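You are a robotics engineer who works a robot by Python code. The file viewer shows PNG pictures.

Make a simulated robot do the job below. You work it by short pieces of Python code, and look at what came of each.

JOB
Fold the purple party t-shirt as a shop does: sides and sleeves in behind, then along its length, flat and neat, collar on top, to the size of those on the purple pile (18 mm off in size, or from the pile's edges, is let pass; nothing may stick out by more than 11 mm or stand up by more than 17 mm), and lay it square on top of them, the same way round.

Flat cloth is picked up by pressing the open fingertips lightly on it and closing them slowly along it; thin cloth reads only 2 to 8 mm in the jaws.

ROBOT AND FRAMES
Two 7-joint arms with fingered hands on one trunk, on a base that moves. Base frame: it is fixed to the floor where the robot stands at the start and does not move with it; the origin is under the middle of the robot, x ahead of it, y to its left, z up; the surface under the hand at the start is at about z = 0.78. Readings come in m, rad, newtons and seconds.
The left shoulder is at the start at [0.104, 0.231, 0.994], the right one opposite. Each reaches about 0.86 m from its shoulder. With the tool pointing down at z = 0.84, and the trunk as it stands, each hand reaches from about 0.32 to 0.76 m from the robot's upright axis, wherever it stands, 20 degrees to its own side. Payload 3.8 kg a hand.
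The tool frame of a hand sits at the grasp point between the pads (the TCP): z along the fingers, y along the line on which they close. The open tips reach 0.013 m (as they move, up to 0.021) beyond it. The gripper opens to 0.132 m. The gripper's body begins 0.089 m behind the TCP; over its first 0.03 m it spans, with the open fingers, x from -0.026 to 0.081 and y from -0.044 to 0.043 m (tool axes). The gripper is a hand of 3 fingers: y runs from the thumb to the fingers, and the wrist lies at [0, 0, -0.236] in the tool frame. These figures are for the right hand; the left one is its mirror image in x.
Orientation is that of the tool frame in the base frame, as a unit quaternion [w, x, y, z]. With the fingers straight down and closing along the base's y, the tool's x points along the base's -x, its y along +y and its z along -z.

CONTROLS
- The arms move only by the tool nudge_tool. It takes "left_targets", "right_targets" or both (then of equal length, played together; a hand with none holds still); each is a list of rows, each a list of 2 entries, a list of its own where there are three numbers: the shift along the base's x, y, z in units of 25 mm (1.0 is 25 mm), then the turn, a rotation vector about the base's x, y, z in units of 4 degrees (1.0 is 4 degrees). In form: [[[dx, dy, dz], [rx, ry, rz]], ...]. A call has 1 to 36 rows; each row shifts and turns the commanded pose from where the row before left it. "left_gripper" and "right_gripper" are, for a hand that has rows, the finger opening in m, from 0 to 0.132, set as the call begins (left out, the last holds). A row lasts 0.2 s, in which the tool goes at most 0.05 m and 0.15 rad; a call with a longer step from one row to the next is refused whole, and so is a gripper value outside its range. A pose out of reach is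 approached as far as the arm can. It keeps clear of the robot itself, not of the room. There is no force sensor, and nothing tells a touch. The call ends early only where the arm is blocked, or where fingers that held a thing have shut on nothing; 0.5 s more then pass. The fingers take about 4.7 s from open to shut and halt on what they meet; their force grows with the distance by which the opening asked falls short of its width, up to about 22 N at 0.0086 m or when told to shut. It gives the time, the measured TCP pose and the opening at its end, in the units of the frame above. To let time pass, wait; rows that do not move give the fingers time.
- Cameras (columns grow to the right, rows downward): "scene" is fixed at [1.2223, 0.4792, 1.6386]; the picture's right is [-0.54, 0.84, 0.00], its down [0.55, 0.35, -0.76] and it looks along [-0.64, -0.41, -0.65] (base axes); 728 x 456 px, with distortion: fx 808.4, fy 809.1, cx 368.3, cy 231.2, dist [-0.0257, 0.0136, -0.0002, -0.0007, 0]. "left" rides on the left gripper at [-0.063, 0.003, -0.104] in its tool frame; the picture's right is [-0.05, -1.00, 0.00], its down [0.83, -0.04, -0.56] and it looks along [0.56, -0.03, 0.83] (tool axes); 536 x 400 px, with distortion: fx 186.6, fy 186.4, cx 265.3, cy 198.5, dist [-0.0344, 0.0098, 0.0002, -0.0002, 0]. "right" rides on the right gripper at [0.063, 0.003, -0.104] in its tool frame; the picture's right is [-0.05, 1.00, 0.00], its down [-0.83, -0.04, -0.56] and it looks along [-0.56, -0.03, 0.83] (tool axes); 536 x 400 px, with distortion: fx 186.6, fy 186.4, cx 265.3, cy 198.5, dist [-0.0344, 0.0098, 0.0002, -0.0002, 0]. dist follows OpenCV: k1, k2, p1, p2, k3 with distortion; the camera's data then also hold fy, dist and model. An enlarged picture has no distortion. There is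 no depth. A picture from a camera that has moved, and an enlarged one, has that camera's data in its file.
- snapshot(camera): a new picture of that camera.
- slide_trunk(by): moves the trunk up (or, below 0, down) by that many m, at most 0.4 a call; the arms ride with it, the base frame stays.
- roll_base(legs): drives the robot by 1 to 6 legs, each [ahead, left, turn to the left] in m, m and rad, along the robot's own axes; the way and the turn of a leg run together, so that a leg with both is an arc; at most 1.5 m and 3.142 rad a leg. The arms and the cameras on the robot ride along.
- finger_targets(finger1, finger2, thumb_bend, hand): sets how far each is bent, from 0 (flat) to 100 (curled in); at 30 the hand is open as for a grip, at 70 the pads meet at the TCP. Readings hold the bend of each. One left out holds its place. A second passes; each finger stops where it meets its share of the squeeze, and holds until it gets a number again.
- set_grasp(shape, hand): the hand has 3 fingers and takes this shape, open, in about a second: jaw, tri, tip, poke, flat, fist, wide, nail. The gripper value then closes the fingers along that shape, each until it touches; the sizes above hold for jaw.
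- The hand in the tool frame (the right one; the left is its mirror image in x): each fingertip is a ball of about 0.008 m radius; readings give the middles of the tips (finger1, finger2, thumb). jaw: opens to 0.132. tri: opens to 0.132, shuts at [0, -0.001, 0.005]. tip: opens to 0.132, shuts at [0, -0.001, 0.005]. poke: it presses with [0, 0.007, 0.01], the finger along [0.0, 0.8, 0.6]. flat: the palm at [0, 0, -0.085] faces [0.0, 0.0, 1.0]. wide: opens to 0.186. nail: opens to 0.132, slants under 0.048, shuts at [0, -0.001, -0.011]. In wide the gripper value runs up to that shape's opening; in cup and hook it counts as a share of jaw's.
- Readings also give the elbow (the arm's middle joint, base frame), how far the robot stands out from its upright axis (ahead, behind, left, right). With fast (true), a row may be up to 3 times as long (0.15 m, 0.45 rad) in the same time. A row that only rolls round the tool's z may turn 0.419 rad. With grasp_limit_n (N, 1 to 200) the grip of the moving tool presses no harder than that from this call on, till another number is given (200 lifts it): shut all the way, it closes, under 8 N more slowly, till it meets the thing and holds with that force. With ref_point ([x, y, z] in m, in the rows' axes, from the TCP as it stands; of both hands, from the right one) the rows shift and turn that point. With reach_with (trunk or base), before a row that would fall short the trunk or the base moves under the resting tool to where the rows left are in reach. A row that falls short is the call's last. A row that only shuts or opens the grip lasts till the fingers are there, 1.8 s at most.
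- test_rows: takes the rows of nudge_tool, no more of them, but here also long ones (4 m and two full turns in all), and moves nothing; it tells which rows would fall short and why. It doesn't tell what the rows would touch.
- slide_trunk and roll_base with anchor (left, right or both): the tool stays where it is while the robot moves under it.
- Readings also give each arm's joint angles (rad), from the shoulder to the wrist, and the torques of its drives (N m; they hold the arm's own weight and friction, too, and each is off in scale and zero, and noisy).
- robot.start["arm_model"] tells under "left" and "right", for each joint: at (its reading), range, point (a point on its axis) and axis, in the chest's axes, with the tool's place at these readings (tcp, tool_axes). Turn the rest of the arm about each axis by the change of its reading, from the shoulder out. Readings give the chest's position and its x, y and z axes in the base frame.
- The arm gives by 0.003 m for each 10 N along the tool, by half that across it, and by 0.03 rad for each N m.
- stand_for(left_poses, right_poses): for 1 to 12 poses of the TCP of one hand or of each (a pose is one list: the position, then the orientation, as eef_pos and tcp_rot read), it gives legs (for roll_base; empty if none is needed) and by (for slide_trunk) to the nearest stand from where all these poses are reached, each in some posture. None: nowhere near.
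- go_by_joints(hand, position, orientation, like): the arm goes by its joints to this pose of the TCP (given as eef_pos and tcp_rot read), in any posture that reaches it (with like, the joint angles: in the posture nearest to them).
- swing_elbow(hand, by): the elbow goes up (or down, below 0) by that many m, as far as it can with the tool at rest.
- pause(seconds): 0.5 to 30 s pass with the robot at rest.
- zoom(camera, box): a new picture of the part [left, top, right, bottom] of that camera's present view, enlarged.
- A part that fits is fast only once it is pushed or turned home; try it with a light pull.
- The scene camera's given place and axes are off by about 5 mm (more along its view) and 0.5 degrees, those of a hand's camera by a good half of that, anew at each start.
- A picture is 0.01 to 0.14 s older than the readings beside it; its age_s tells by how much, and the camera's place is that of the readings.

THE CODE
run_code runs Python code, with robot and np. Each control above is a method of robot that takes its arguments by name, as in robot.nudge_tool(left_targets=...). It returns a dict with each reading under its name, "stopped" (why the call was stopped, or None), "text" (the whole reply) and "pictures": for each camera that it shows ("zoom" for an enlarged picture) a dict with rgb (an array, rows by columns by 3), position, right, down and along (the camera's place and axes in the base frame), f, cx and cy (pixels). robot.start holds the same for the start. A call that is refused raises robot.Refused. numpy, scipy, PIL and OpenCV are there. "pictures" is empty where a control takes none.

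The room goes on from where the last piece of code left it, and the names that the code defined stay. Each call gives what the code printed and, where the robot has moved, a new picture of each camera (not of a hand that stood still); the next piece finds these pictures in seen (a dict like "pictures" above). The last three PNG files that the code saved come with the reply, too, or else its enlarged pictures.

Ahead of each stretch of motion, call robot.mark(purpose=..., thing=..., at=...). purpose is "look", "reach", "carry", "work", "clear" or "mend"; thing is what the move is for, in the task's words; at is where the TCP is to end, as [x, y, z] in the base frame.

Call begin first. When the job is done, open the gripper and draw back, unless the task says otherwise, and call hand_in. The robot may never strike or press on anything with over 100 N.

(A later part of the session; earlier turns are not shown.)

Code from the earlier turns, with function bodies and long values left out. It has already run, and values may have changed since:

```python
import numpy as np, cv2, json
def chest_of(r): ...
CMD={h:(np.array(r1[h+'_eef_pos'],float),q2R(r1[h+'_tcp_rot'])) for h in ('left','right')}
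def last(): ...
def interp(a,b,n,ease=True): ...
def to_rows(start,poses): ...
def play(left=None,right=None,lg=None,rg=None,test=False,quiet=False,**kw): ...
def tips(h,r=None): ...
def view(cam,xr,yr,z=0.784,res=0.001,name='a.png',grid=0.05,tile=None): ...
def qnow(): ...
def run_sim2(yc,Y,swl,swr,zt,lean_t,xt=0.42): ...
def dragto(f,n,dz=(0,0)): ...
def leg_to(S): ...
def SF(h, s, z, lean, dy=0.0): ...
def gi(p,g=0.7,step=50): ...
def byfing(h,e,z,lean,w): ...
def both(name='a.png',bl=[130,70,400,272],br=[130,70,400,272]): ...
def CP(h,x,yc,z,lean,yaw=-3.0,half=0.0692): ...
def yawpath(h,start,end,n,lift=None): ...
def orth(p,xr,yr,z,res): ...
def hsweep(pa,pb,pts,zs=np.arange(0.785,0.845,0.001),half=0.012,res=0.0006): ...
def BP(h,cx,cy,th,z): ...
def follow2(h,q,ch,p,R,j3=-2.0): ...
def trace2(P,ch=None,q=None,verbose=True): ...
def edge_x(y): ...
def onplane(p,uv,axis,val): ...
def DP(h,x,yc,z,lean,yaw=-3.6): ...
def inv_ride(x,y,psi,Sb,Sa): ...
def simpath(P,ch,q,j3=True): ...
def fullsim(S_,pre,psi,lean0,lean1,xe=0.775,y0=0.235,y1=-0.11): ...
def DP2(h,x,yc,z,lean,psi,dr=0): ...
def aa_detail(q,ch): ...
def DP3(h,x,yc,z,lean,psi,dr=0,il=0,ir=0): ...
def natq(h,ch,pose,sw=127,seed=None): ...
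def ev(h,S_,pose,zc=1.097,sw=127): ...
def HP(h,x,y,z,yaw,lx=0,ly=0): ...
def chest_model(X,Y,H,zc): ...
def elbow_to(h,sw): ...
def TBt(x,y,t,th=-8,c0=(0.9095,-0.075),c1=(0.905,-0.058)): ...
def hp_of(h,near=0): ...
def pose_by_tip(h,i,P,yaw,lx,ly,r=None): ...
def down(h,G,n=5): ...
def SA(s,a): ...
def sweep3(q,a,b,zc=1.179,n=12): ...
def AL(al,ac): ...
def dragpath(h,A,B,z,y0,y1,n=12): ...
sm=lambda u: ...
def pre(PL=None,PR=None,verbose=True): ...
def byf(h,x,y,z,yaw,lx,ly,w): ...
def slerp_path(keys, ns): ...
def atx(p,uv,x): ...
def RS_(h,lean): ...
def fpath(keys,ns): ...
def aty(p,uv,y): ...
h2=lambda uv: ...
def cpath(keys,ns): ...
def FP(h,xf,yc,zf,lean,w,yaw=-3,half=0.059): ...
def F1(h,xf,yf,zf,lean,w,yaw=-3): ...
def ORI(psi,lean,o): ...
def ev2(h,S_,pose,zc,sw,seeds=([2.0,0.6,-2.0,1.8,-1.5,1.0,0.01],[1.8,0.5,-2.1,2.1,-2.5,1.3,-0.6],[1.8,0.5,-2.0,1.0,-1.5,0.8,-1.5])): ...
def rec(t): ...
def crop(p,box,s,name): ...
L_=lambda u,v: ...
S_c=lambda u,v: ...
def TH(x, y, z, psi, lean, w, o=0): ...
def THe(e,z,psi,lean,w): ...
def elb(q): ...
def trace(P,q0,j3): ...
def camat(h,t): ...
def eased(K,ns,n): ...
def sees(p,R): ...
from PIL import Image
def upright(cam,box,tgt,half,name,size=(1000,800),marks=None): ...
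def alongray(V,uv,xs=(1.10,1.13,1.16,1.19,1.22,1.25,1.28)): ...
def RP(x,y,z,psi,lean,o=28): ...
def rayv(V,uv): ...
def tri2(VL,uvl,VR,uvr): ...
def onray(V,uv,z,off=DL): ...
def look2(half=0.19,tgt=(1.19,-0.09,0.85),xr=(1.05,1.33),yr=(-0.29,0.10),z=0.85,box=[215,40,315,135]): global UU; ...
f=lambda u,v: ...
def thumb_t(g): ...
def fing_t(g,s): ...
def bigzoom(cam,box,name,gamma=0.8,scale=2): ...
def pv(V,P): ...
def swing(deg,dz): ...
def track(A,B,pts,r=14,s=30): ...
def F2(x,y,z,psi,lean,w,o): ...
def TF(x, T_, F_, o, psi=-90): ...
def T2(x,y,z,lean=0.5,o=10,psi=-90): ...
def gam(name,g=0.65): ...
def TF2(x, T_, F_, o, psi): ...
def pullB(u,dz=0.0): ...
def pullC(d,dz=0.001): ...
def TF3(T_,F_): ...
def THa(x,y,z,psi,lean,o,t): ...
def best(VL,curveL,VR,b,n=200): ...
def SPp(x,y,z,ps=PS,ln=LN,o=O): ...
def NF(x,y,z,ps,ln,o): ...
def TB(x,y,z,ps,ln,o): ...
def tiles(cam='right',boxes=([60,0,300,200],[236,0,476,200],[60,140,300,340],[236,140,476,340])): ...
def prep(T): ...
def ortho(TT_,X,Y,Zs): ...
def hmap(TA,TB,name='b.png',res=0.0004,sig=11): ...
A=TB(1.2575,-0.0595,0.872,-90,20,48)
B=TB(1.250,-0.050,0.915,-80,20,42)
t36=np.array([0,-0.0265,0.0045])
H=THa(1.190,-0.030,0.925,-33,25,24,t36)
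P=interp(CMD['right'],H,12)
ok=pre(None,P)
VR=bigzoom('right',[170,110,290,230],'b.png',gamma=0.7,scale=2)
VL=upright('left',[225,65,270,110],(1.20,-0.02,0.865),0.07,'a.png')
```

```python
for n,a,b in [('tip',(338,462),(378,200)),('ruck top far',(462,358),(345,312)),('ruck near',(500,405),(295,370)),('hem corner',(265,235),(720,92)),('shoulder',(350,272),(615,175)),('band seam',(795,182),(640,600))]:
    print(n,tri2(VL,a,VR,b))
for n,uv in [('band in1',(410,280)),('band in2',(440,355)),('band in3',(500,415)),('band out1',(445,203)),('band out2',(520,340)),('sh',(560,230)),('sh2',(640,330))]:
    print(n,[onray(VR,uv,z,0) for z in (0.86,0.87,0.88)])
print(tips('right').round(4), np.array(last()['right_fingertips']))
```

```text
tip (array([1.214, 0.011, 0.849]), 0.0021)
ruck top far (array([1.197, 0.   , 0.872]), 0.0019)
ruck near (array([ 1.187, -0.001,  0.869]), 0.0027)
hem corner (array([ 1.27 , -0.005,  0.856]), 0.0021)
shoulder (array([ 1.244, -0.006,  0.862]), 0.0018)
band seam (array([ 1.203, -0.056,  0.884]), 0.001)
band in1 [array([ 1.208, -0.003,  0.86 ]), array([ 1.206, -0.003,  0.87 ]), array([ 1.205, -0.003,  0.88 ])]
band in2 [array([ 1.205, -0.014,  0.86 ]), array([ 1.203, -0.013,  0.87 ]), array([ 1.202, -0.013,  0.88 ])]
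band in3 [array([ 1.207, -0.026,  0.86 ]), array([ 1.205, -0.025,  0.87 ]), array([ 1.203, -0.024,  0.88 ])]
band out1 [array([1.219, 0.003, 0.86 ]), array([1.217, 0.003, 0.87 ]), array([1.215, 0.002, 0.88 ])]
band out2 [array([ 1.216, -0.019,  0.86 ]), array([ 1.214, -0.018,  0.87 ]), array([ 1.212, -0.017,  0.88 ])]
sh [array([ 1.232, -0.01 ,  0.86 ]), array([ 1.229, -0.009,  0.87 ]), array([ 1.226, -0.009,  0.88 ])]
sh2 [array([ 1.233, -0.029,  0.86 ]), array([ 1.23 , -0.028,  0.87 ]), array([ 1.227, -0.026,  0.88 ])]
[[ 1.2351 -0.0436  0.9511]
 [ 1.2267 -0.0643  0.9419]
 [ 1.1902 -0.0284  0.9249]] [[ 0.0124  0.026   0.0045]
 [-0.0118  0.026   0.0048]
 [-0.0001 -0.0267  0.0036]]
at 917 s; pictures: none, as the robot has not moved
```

```python
ch=chest_of(last())
T1=tiles(boxes=([130,60,330,210],[130,150,330,300],[230,100,430,250]))
H2=THa(1.213,-0.012,0.902,-28,22,22,t36)
P=interp(CMD['right'],H2,5)
ok=pre(None,P)
if ok['ok']:
    robot.mark(purpose='mend',thing='purple party t-shirt, far collar band',at=[float(v) for v in H2[0]])
    r=play(right=P,quiet=True)
    print(tips('right').round(4), last()['right_opening'])
T2=tiles(boxes=([110,90,310,240],[110,190,310,340],[210,130,410,280]))
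Xs,Ys,Hh,C=hmap(T1,T2,'b.png',sig=9)
V=view('right',(1.12,1.31),(-0.15,0.05),z=0.868,res=0.0003,name='c.png')
VL=upright('left',[225,65,270,110],(1.20,-0.02,0.865),0.07,'a.png')
Image.fromarray((255*(VL['rgb']/255.)**0.7).astype('uint8')).save('a.png')
```

```text
step [0.01  0.024] every row is in reach 
  {'L': (0.128, 'lid18@0'), 'R': (0.127, 'pile16@4'), 'body': 0.129, 'aa': 0.318, 'em': {'left': 0, 'right': 0}, 'j7': 2.42} [84, 90] 
  [ 2.64  1.82 -1.32  2.33 -0.69  0.74 -0.78] [ 1.64  1.31 -1.11  0.51 -1.54  1.07 -2.42]
[[ 1.2608 -0.0227  0.926 ]
 [ 1.2534 -0.0441  0.9172]
 [ 1.2134 -0.0109  0.9025]] 0.037
at 918 s; pictures: scene, right, b.png, c.png, a.png
```

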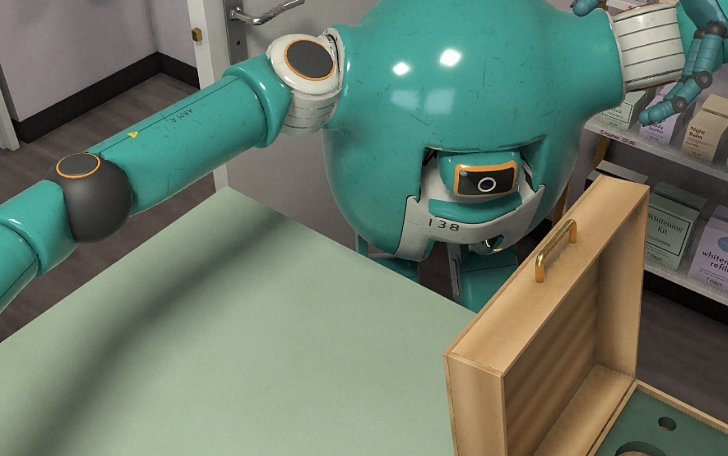

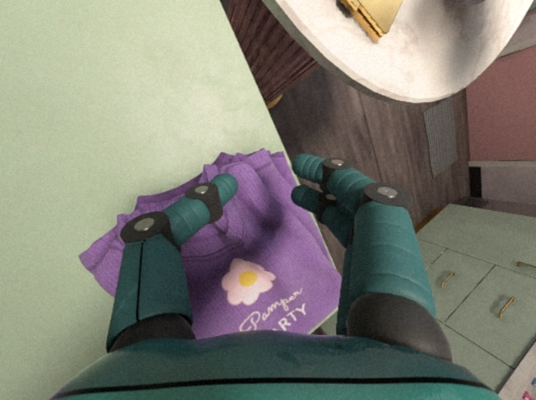

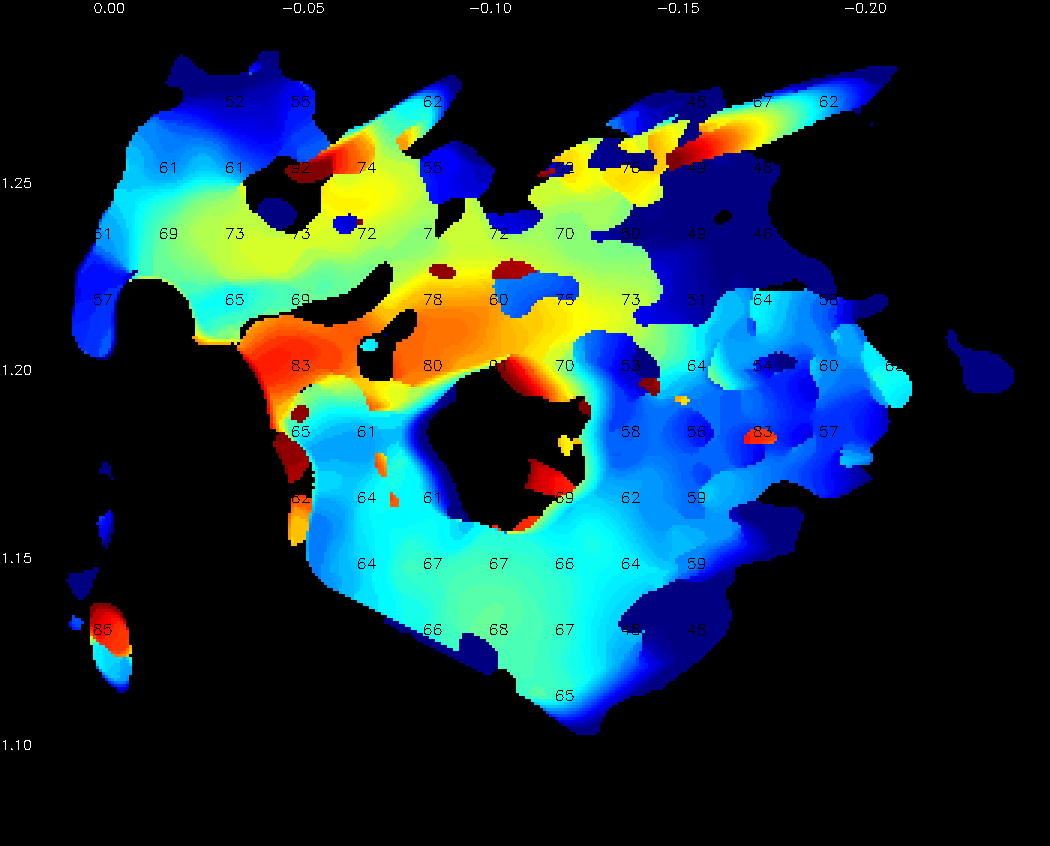

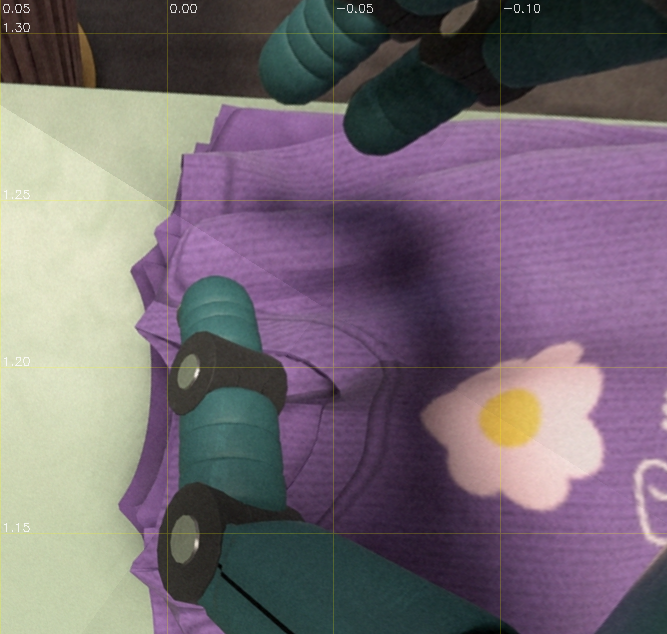

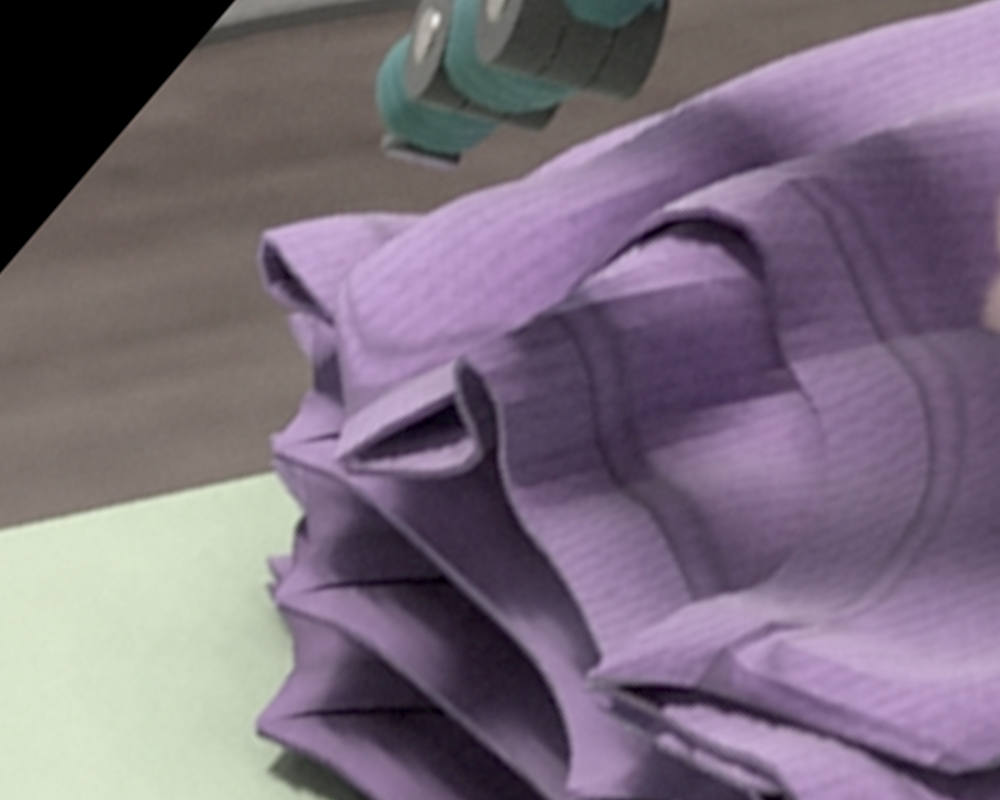

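```python
ch=chest_of(last())
G0=THa(1.2115,-0.0165,0.8645,-28,18,22,t36)
Gm=THa(1.2125,-0.015,0.880,-28,19,22,t36)
P=eased([CMD['right'],Gm,G0],[1,1],6)
ok=pre(None,P)
# check the later pull for reach
G1=(G0[0]+np.array([0.004,0.001,0.0]),G0[1])
G2=(G0[0]+np.array([0.022,0.002,0.006]),ORI(-28,12,22))
pre(None,P+[G1,G2])
for G in (G0,): print((G[0]+G[1].apply(np.array(last()['right_fingertips']))).round(4))
if ok['ok']:
    robot.mark(purpose='mend',thing='purple party t-shirt, far shoulder',at=[float(v) for v in G0[0]])
    r=play(right=P,quiet=True)
    print(tips('right').round(4), last()['right_opening'])
VR=bigzoom('right',[170,110,350,245],'b.png',gamma=0.7,scale=2)
VL=upright('left',[225,65,270,110],(1.20,-0.02,0.865),0.07,'a.png')
Image.fromarray((255*(VL['rgb']/255.)**0.7).astype('uint8')).save('a.png')
```

```text
step [0.011 0.026] right hand would fall short: row 4 (row 4: the arm is stretched; short by 0.009 m and 0.017 rad; the last pose is in reach with the trunk moved by -0.05 m; with reach_with the robot looks for a place from which the rows are in reach) 
  {'L': (0.128, 'lid18@0'), 'R': (0.089, 'pile16@5'), 'body': 0.13, 'aa': 0.318, 'em': {'left': 0, 'right': 0.0059}, 'j7': 2.65} [84, 94] 
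  [ 2.64  1.82 -1.32  2.33 -0.69  0.74 -0.78] [ 1.64  1.21 -1.17  0.29 -1.38  1.07 -2.58]
step [0.019 0.105] right hand would fall short: row 4, 7, 8 (row 4: the arm is stretched; short by 0.009 m and 0.017 rad; no clear posture reaches the last pose from here; it does with the base 0.071 m ahead and -0.071 to the left; with reach_with the robot looks for a place from which the rows are in reach) 
  {'L': (0.128, 'lid18@0'), 'R': (0.088, 'pile16@6'), 'body': 0.13, 'aa': 0.318, 'em': {'left': 0, 'right': 0.0591}, 'j7': 2.65} [84, 93] 
  [ 2.64  1.82 -1.32  2.33 -0.69  0.74 -0.78] [ 1.63  1.24 -1.15  0.33 -1.35  1.19 -2.55]
[[ 1.2597 -0.0291  0.8851]
 [ 1.2518 -0.0502  0.8763]
 [ 1.2109 -0.0167  0.8652]]
at 918 s; pictures: scene, b.png, a.png
```

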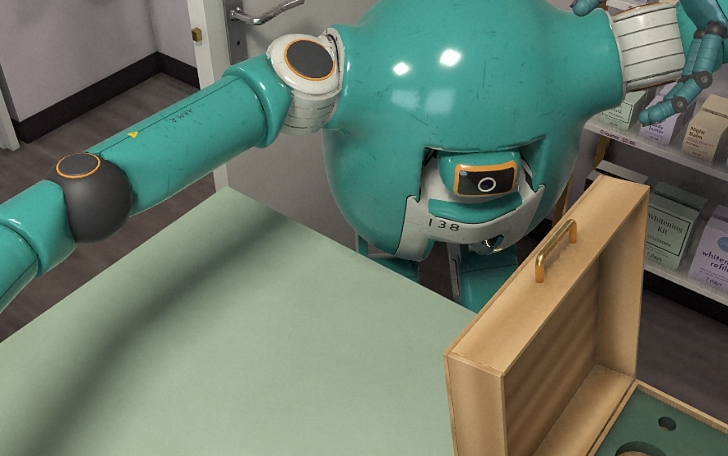

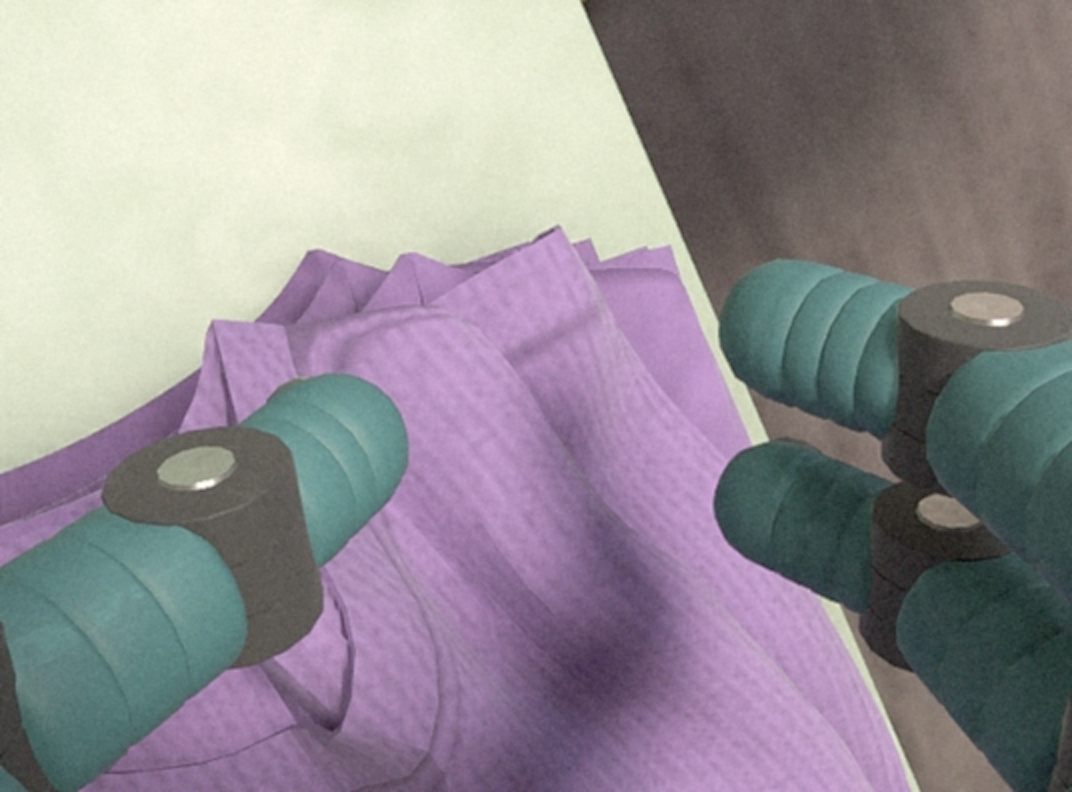

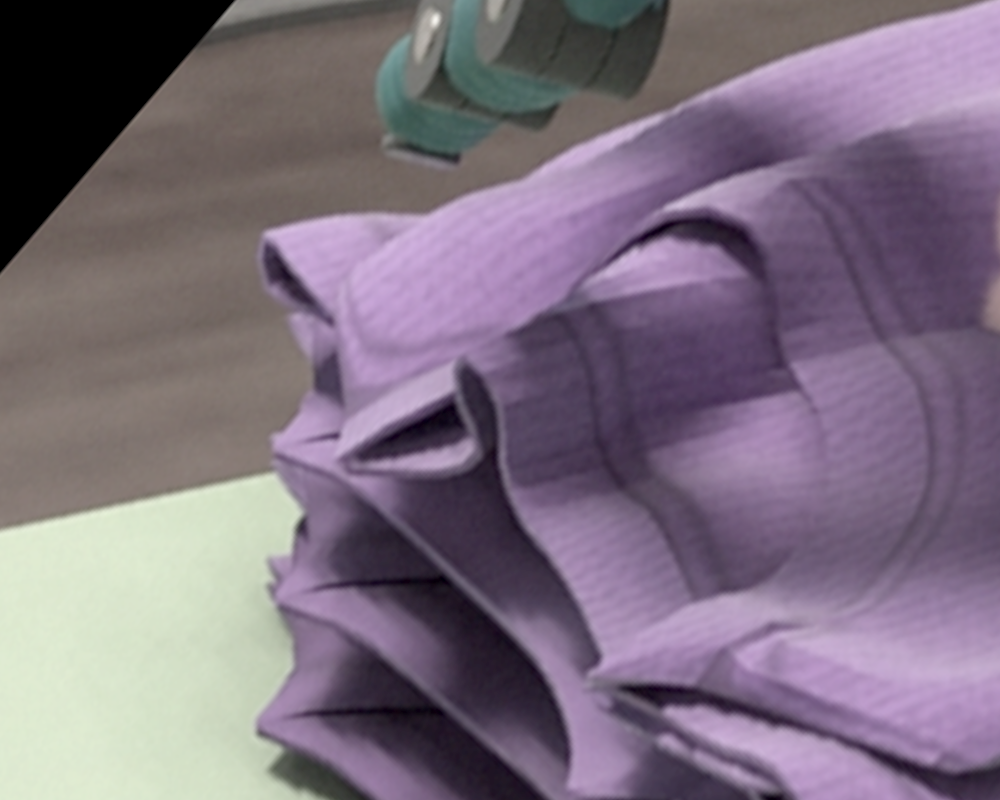

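```python
def okrows(P):
    return robot.test_rows(right_targets=to_rows(CMD['right'],P))['text'].split('\n')[0]
ts=np.array([0,-0.006,0.0006])
sh=None
for psi,ln,o in [(-28,18,28),(-33,18,26),(-33,14,26),(-33,18,30),(-38,18,26),(-38,14,26),(-30,12,28),(-30,8,24),(-25,8,24),(-40,18,30)]:
    G0=THa(1.2115,-0.0165,0.8645,psi,ln,o,t36)
    G2=(G0[0]+np.array([0.020,0.002,0.006]),ORI(psi,ln-5,o+2))
    w=lambda G:(G[0]+G[1].apply([0,0,-0.236])).round(3)
    print(psi,ln,o,w(G0),w(G2),okrows(interp(CMD['right'],G0,6)+interp(G0,G2,3))[:70], (G0[0]+G0[1].apply(np.array(last()['right_fingertips'])))[:2].round(3).tolist())
```

```text
-28 18 28 [ 1.123 -0.097  1.075] [ 1.156 -0.11   1.082] right hand would fall short: row 7, 8, 9 (row 7: the arm is stretched; [[1.259, -0.029, 0.886], [1.252, -0.05, 0.875]]
-33 18 26 [ 1.119 -0.082  1.078] [ 1.151 -0.097  1.086] right hand would fall short: row 8, 9 (row 8: the arm is stretched; sh [[1.258, -0.033, 0.886], [1.249, -0.053, 0.876]]
-33 14 26 [ 1.132 -0.09   1.081] [ 1.163 -0.105  1.087] right hand would fall short: row 5, 7, 8, 9 (row 5: the arm is stretch [[1.259, -0.034, 0.882], [1.25, -0.054, 0.872]]
-33 18 30 [ 1.113 -0.096  1.071] [ 1.145 -0.11   1.077] right hand would fall short: row 8, 9 (row 8: the arm is stretched; sh [[1.258, -0.034, 0.887], [1.249, -0.053, 0.875]]
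-38 18 26 [ 1.114 -0.074  1.078] [ 1.144 -0.089  1.086] right hand would fall short: row 8, 9 (row 8: the arm is stretched; sh [[1.256, -0.037, 0.886], [1.246, -0.057, 0.876]]
-38 14 26 [ 1.126 -0.083  1.081] [ 1.156 -0.099  1.087] right hand would fall short: row 7, 8, 9 (row 7: the arm is stretched; [[1.257, -0.038, 0.882], [1.246, -0.057, 0.872]]
-30 12 28 [ 1.139 -0.105  1.078] [ 1.172 -0.119  1.083] right hand would fall short: row 3, 4, 5, 7, 8, 9 (row 3: the arm is s [[1.26, -0.032, 0.881], [1.252, -0.052, 0.87]]
-30 8 24 [ 1.159 -0.099  1.086] [ 1.191 -0.113  1.09 ] right hand would fall short: row 2, 3, 4, 5, 6, 7, 8, 9 (row 2: the ar [[1.262, -0.032, 0.877], [1.252, -0.052, 0.867]]
-25 8 24 [ 1.166 -0.103  1.086] [ 1.2   -0.116  1.09 ] right hand would fall short: row 2, 3, 4, 5, 6, 7, 8, 9 (row 2: the ar [[1.263, -0.028, 0.877], [1.255, -0.048, 0.867]]
-40 18 30 [ 1.104 -0.083  1.071] [ 1.134 -0.099  1.077] right hand would fall short: row 9 (row 9: the arm is stretched; short [[1.255, -0.039, 0.887], [1.245, -0.058, 0.875]]
at 918 s; pictures: scene
```

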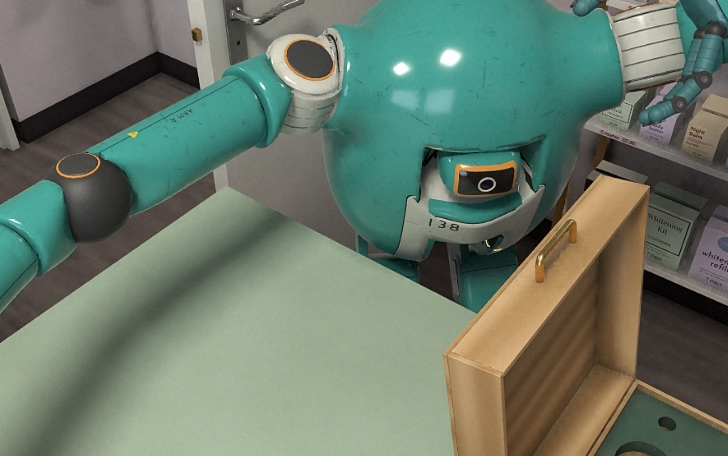

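```python
ch=chest_of(last())
G0=THa(1.2120,-0.0150,0.8642,-32,20,23,t36)
Gm=THa(1.2125,-0.0140,0.880,-31,21,23,t36)
P=eased([CMD['right'],Gm,G0],[1,1],6)
ok=pre(None,P)
c0=G0[0]+G0[1].apply(ts); print('pinch',c0.round(4))
G2=THa(c0[0]+0.022,c0[1]+0.006,c0[2]+0.004,-33,27,25,ts)
print(okrows(P+interp(G0,G2,4)))
if ok['ok']:
    robot.mark(purpose='mend',thing='purple party t-shirt, far shoulder',at=[float(v) for v in G0[0]])
    r=play(right=P,quiet=True)
    print(tips('right').round(4), last()['right_opening'])
VR=bigzoom('right',[170,110,350,245],'b.png',gamma=0.7,scale=2)
VL=upright('left',[225,65,270,110],(1.20,-0.02,0.865),0.07,'a.png')
Image.fromarray((255*(VL['rgb']/255.)**0.7).astype('uint8')).save('a.png')
```

```text
step [0.01  0.026] every row is in reach 
  {'L': (0.128, 'lid18@0'), 'R': (0.089, 'pile16@5'), 'body': 0.13, 'aa': 0.319, 'em': {'left': 0, 'right': 0}, 'j7': 2.41} [84, 93] 
  [ 2.64  1.82 -1.32  2.33 -0.69  0.74 -0.78] [ 1.56  1.29 -1.1   0.51 -1.51  1.01 -2.35]
pinch [ 1.2265 -0.0258  0.8746]
every row is in reach
[[ 1.2593 -0.0295  0.8863]
 [ 1.2503 -0.05    0.8771]
 [ 1.2123 -0.0139  0.8644]] 0.037
at 919 s; pictures: scene, right, b.png, a.png
```

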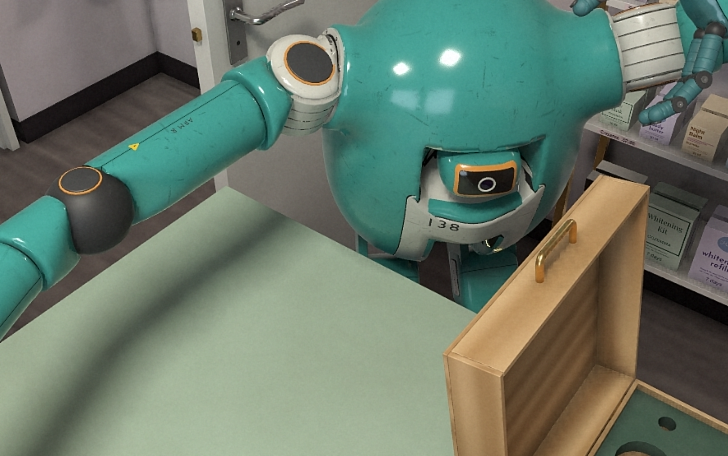

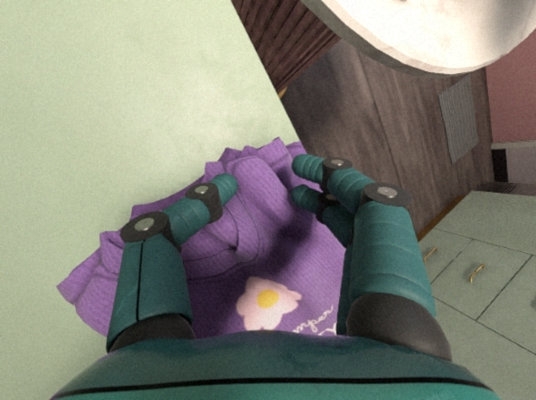

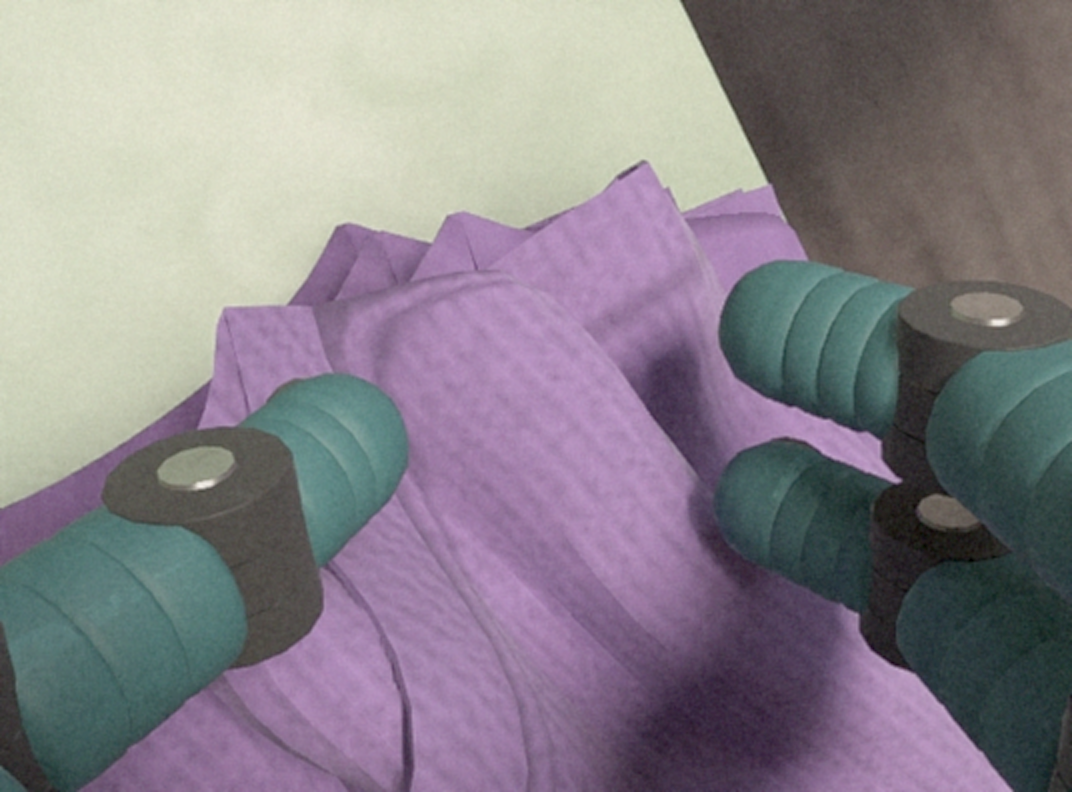

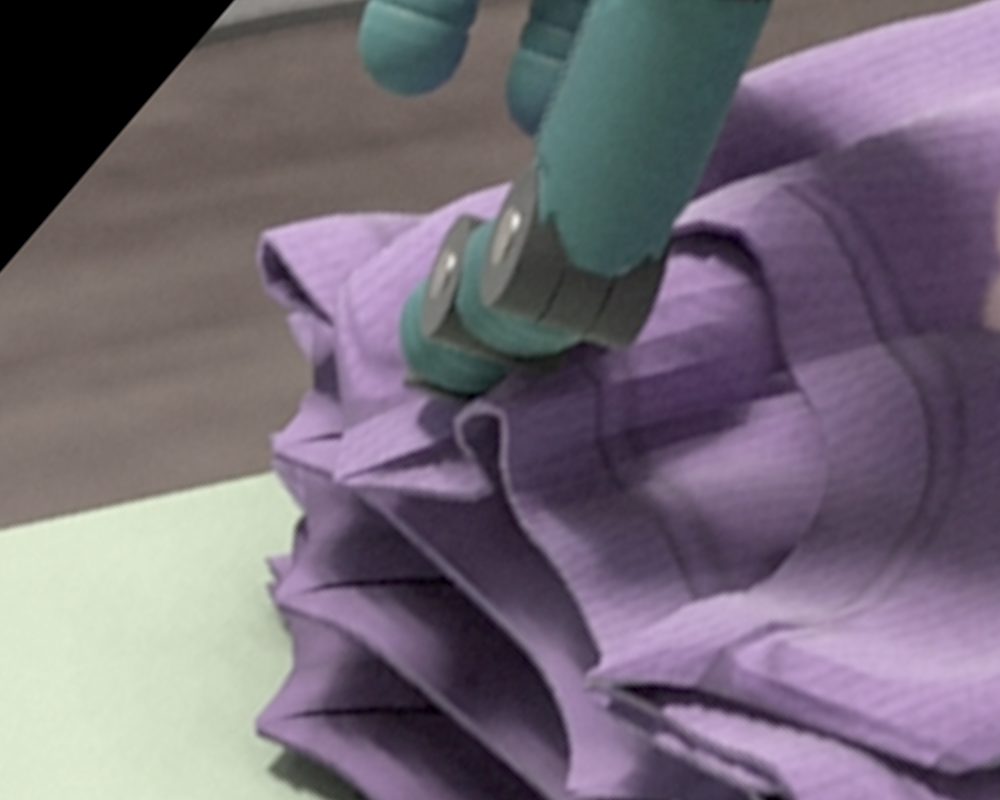

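```python
ch=chest_of(last())
G1=THa(1.2325,-0.0225,0.8675,-32,21,23,ts)
P=interp(CMD['right'],G1,6,ease=False)+[G1]*3
ok=pre(None,P)
if ok['ok']:
    robot.mark(purpose='mend',thing='purple party t-shirt, far shoulder',at=[float(v) for v in G1[0]])
    r=play(right=P,rg=0.0,quiet=True)
    print(tips('right').round(4), last()['right_opening'], last()['right_fingertips'])
VR=bigzoom('right',[170,110,350,245],'b.png',gamma=0.7,scale=2)
VL=upright('left',[225,65,270,110],(1.20,-0.02,0.865),0.07,'a.png')
Image.fromarray((255*(VL['rgb']/255.)**0.7).astype('uint8')).save('a.png')
```

```text
step [0.002 0.003] every row is in reach 
  {'L': (0.128, 'lid18@0'), 'R': (0.081, 'pile16@5'), 'body': 0.129, 'aa': 0.319, 'em': {'left': 0, 'right': 0}, 'j7': 2.39} [84, 92] 
  [ 2.64  1.82 -1.32  2.33 -0.69  0.74 -0.78] [ 1.58  1.24 -1.1   0.43 -1.52  0.99 -2.39]
[[ 1.2475 -0.0145  0.8703]
 [ 1.242  -0.0364  0.8603]
 [ 1.2339 -0.0195  0.863 ]] 0.0 [[0.012, 0.0032, 0.0053], [-0.0124, 0.0062, 0.0079], [0.0, -0.0076, 0.0043]]
at 922 s; pictures: scene, right, b.png, a.png
```

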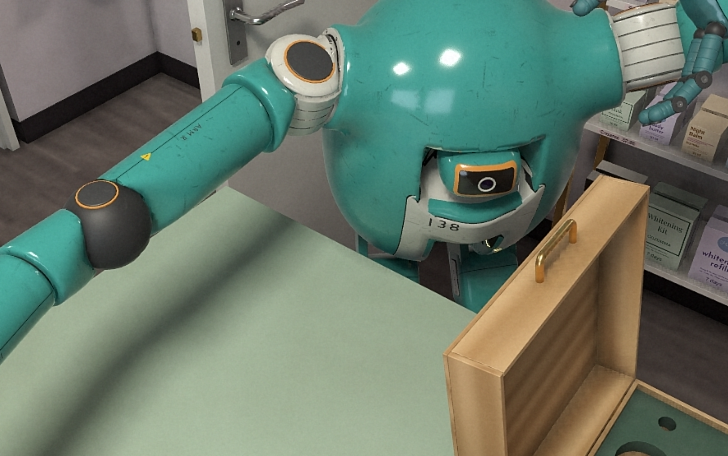

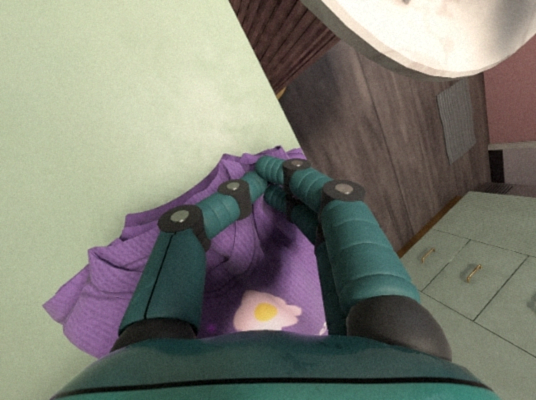

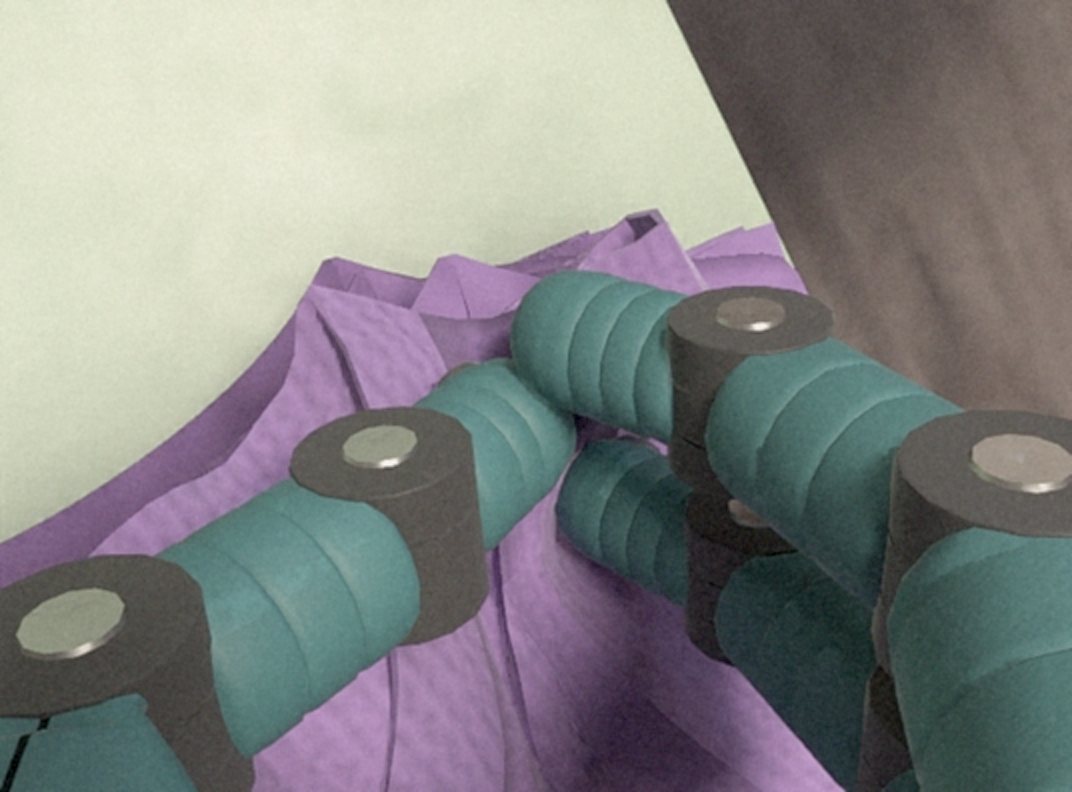

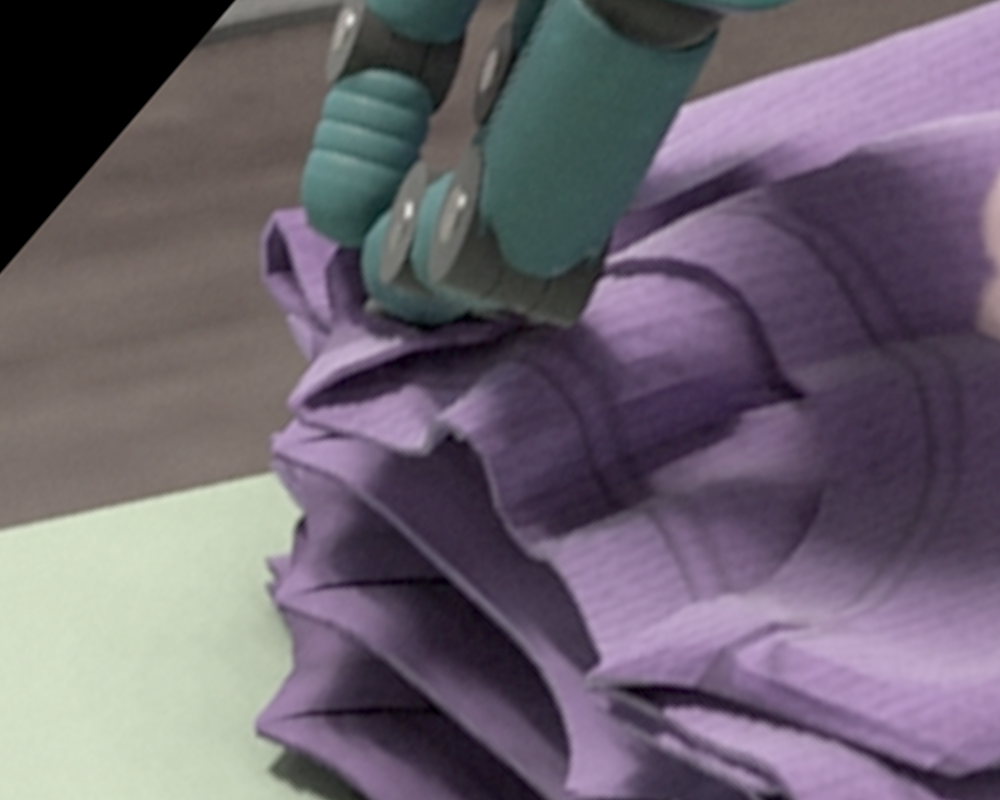

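```python
ch=chest_of(last())
FT=np.array(last()['right_fingertips'])
A=TB(1.235,-0.0200,0.872,-32,22,23); B=TB(1.244,-0.0185,0.877,-33,25,24)
P=eased([CMD['right'],A,B],[1,1],6)
ok=pre(None,P)
if ok['ok']:
    robot.mark(purpose='mend',thing='purple party t-shirt, far shoulder',at=[float(v) for v in B[0]])
    r=play(right=P,quiet=True)
    print(tips('right').round(4), last()['right_opening'], last()['right_fingertips'])
VR=bigzoom('right',[170,110,350,245],'b.png',gamma=0.7,scale=2)
VL=upright('left',[225,65,270,110],(1.20,-0.02,0.865),0.07,'a.png')
Image.fromarray((255*(VL['rgb']/255.)**0.7).astype('uint8')).save('a.png')
```

```text
step [0.004 0.028] every row is in reach 
  {'L': (0.128, 'lid18@0'), 'R': (0.083, 'pile16@0'), 'body': 0.129, 'aa': 0.319, 'em': {'left': 0, 'right': 0}, 'j7': 2.39} [84, 93] 
  [ 2.64  1.82 -1.32  2.33 -0.69  0.74 -0.78] [ 1.59  1.26 -1.13  0.49 -1.58  0.94 -2.32]
[[ 1.2561 -0.0116  0.8832]
 [ 1.2523 -0.0341  0.8745]
 [ 1.246  -0.0193  0.8758]] 0.0 [[0.0118, 0.0011, 0.0054], [-0.0121, 0.0058, 0.0075], [-0.0011, -0.0058, 0.005]]
at 924 s; pictures: scene, right, b.png, a.png
```

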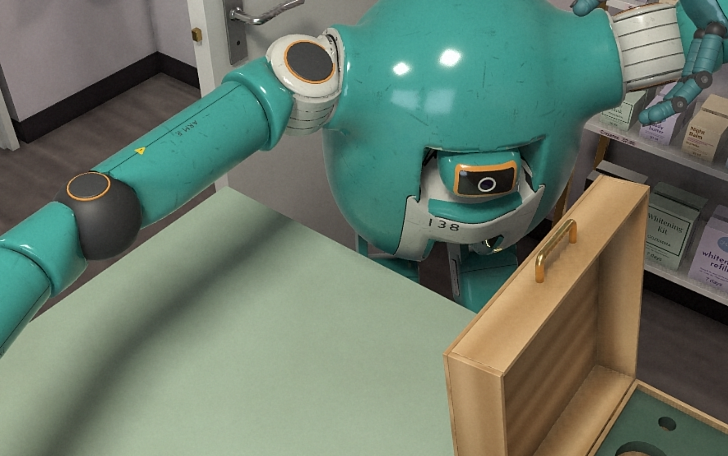

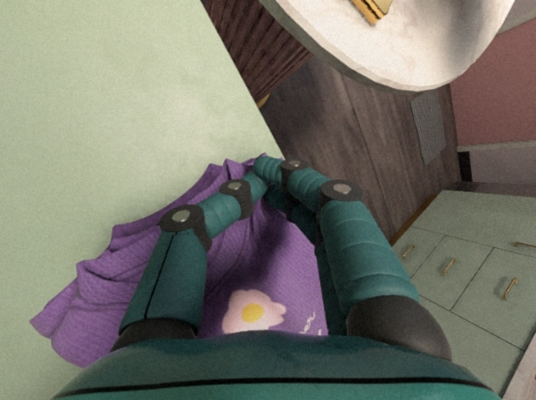

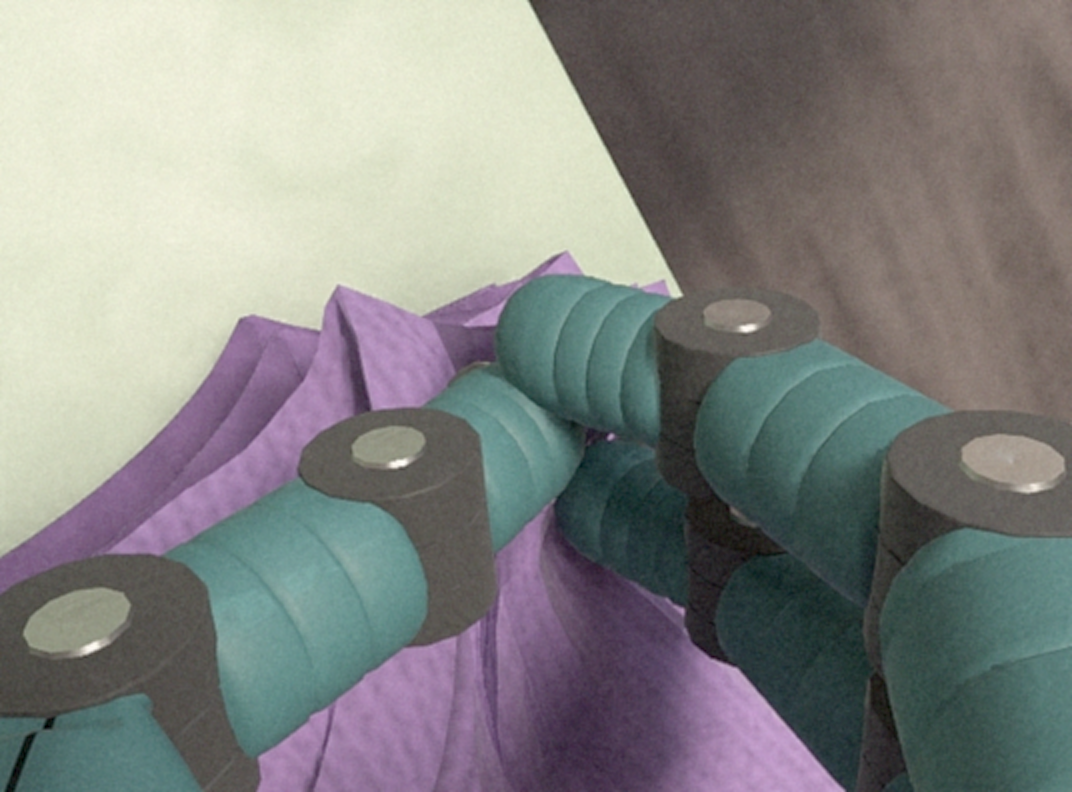

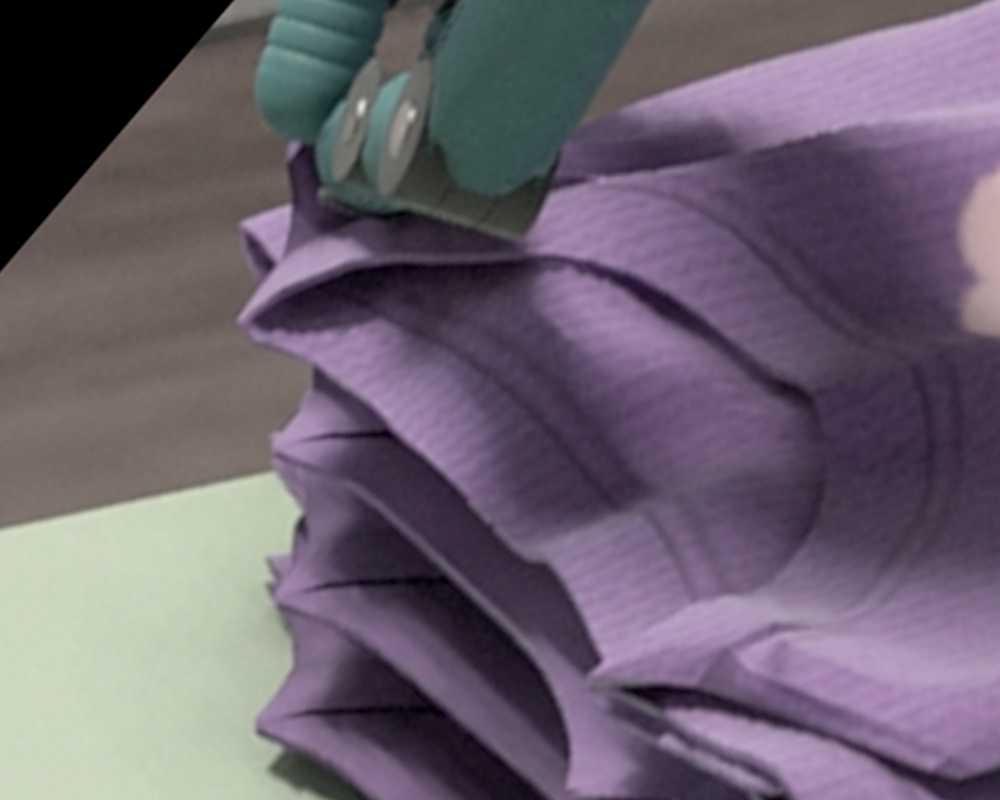

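```python
print('tip',tri2(VL,(240,320),VR,(338,288)))
print('hem',tri2(VL,(245,222),VR,(566,252)))
V=view('right',(1.05,1.33),(-0.29,0.10),z=0.866,res=0.0004,name='c.png')
VL2=upright('left',[215,40,315,135],(1.19,-0.11,0.85),0.17,'a.png')
```

```text
tip (array([1.246, 0.01 , 0.858]), 0.0028)
hem (array([ 1.274, -0.004,  0.858]), 0.0024)
at 924 s; pictures: c.png, a.png
```

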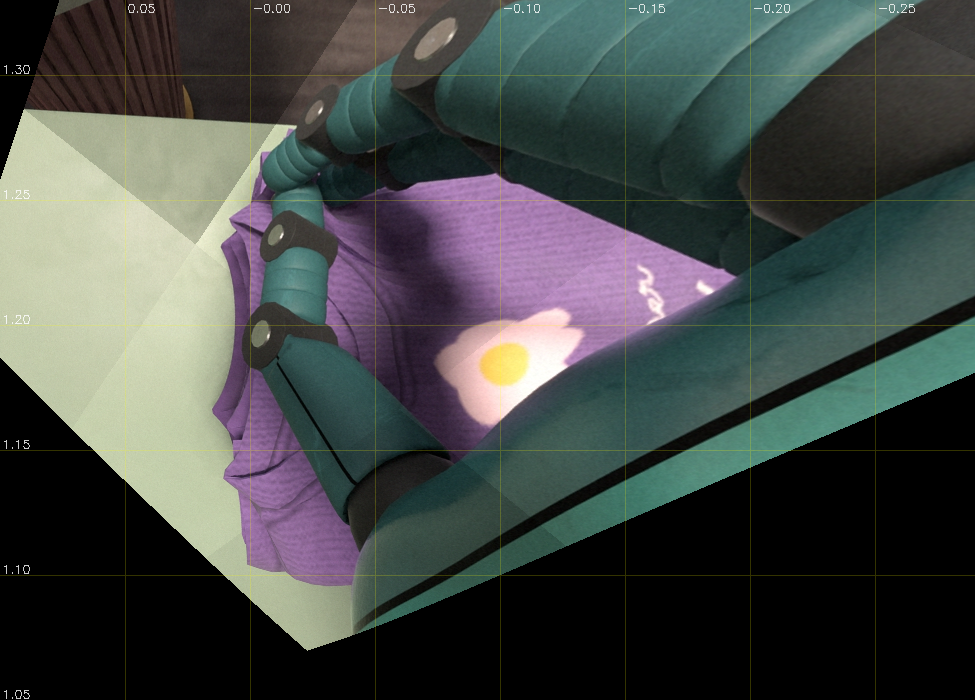

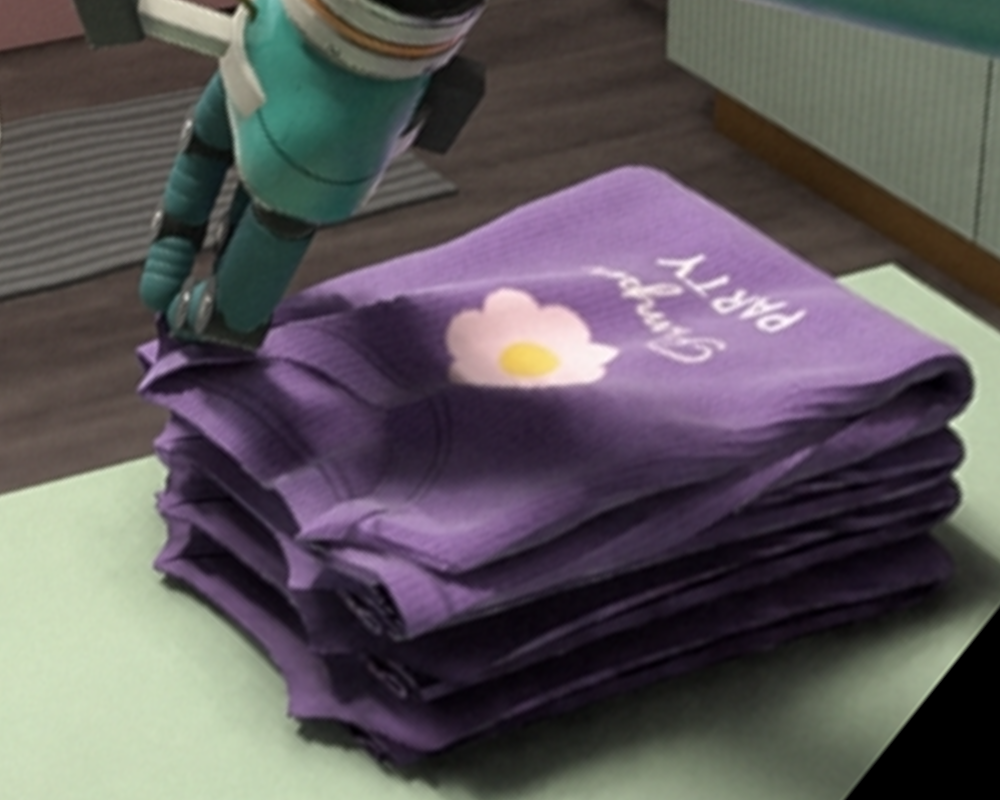

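```python
ch=chest_of(last())
FT=np.array(last()['right_fingertips'])
B=TB(1.2515,-0.0190,0.8725,-33,27,24)
P=interp(CMD['right'],B,4)
ok=pre(None,P)
C1=THa(1.2490,-0.0165,0.878,-34,30,25,t36); C2=THa(1.240,-0.020,0.905,-36,30,26,t36)
print(okrows(P+interp(B,C1,6,False)+interp(C1,C2,4)))
if ok['ok']:
    robot.mark(purpose='mend',thing='purple party t-shirt, far shoulder',at=[float(v) for v in B[0]])
    r=play(right=P,quiet=True)
    print(tips('right').round(4), last()['right_opening'], last()['right_fingertips'])
VR=bigzoom('right',[170,110,350,245],'b.png',gamma=0.7,scale=2)
VL=upright('left',[225,65,270,110],(1.20,-0.02,0.865),0.07,'a.png')
Image.fromarray((255*(VL['rgb']/255.)**0.7).astype('uint8')).save('a.png')
```

```text
step [0.002 0.01 ] every row is in reach 
  {'L': (0.128, 'lid18@0'), 'R': (0.086, 'pile16@3'), 'body': 0.13, 'aa': 0.319, 'em': {'left': 0, 'right': 0}, 'j7': 2.31} [84, 94] 
  [ 2.64  1.82 -1.32  2.33 -0.69  0.74 -0.78] [ 1.58  1.24 -1.14  0.48 -1.6   0.9  -2.31]
every row is in reach
[[ 1.2622 -0.0097  0.8793]
 [ 1.2587 -0.0324  0.871 ]
 [ 1.2524 -0.0175  0.8718]] 0.0 [[0.0118, 0.0011, 0.0054], [-0.0121, 0.0058, 0.0075], [-0.0011, -0.0058, 0.005]]
at 925 s; pictures: scene, right, b.png, a.png
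```

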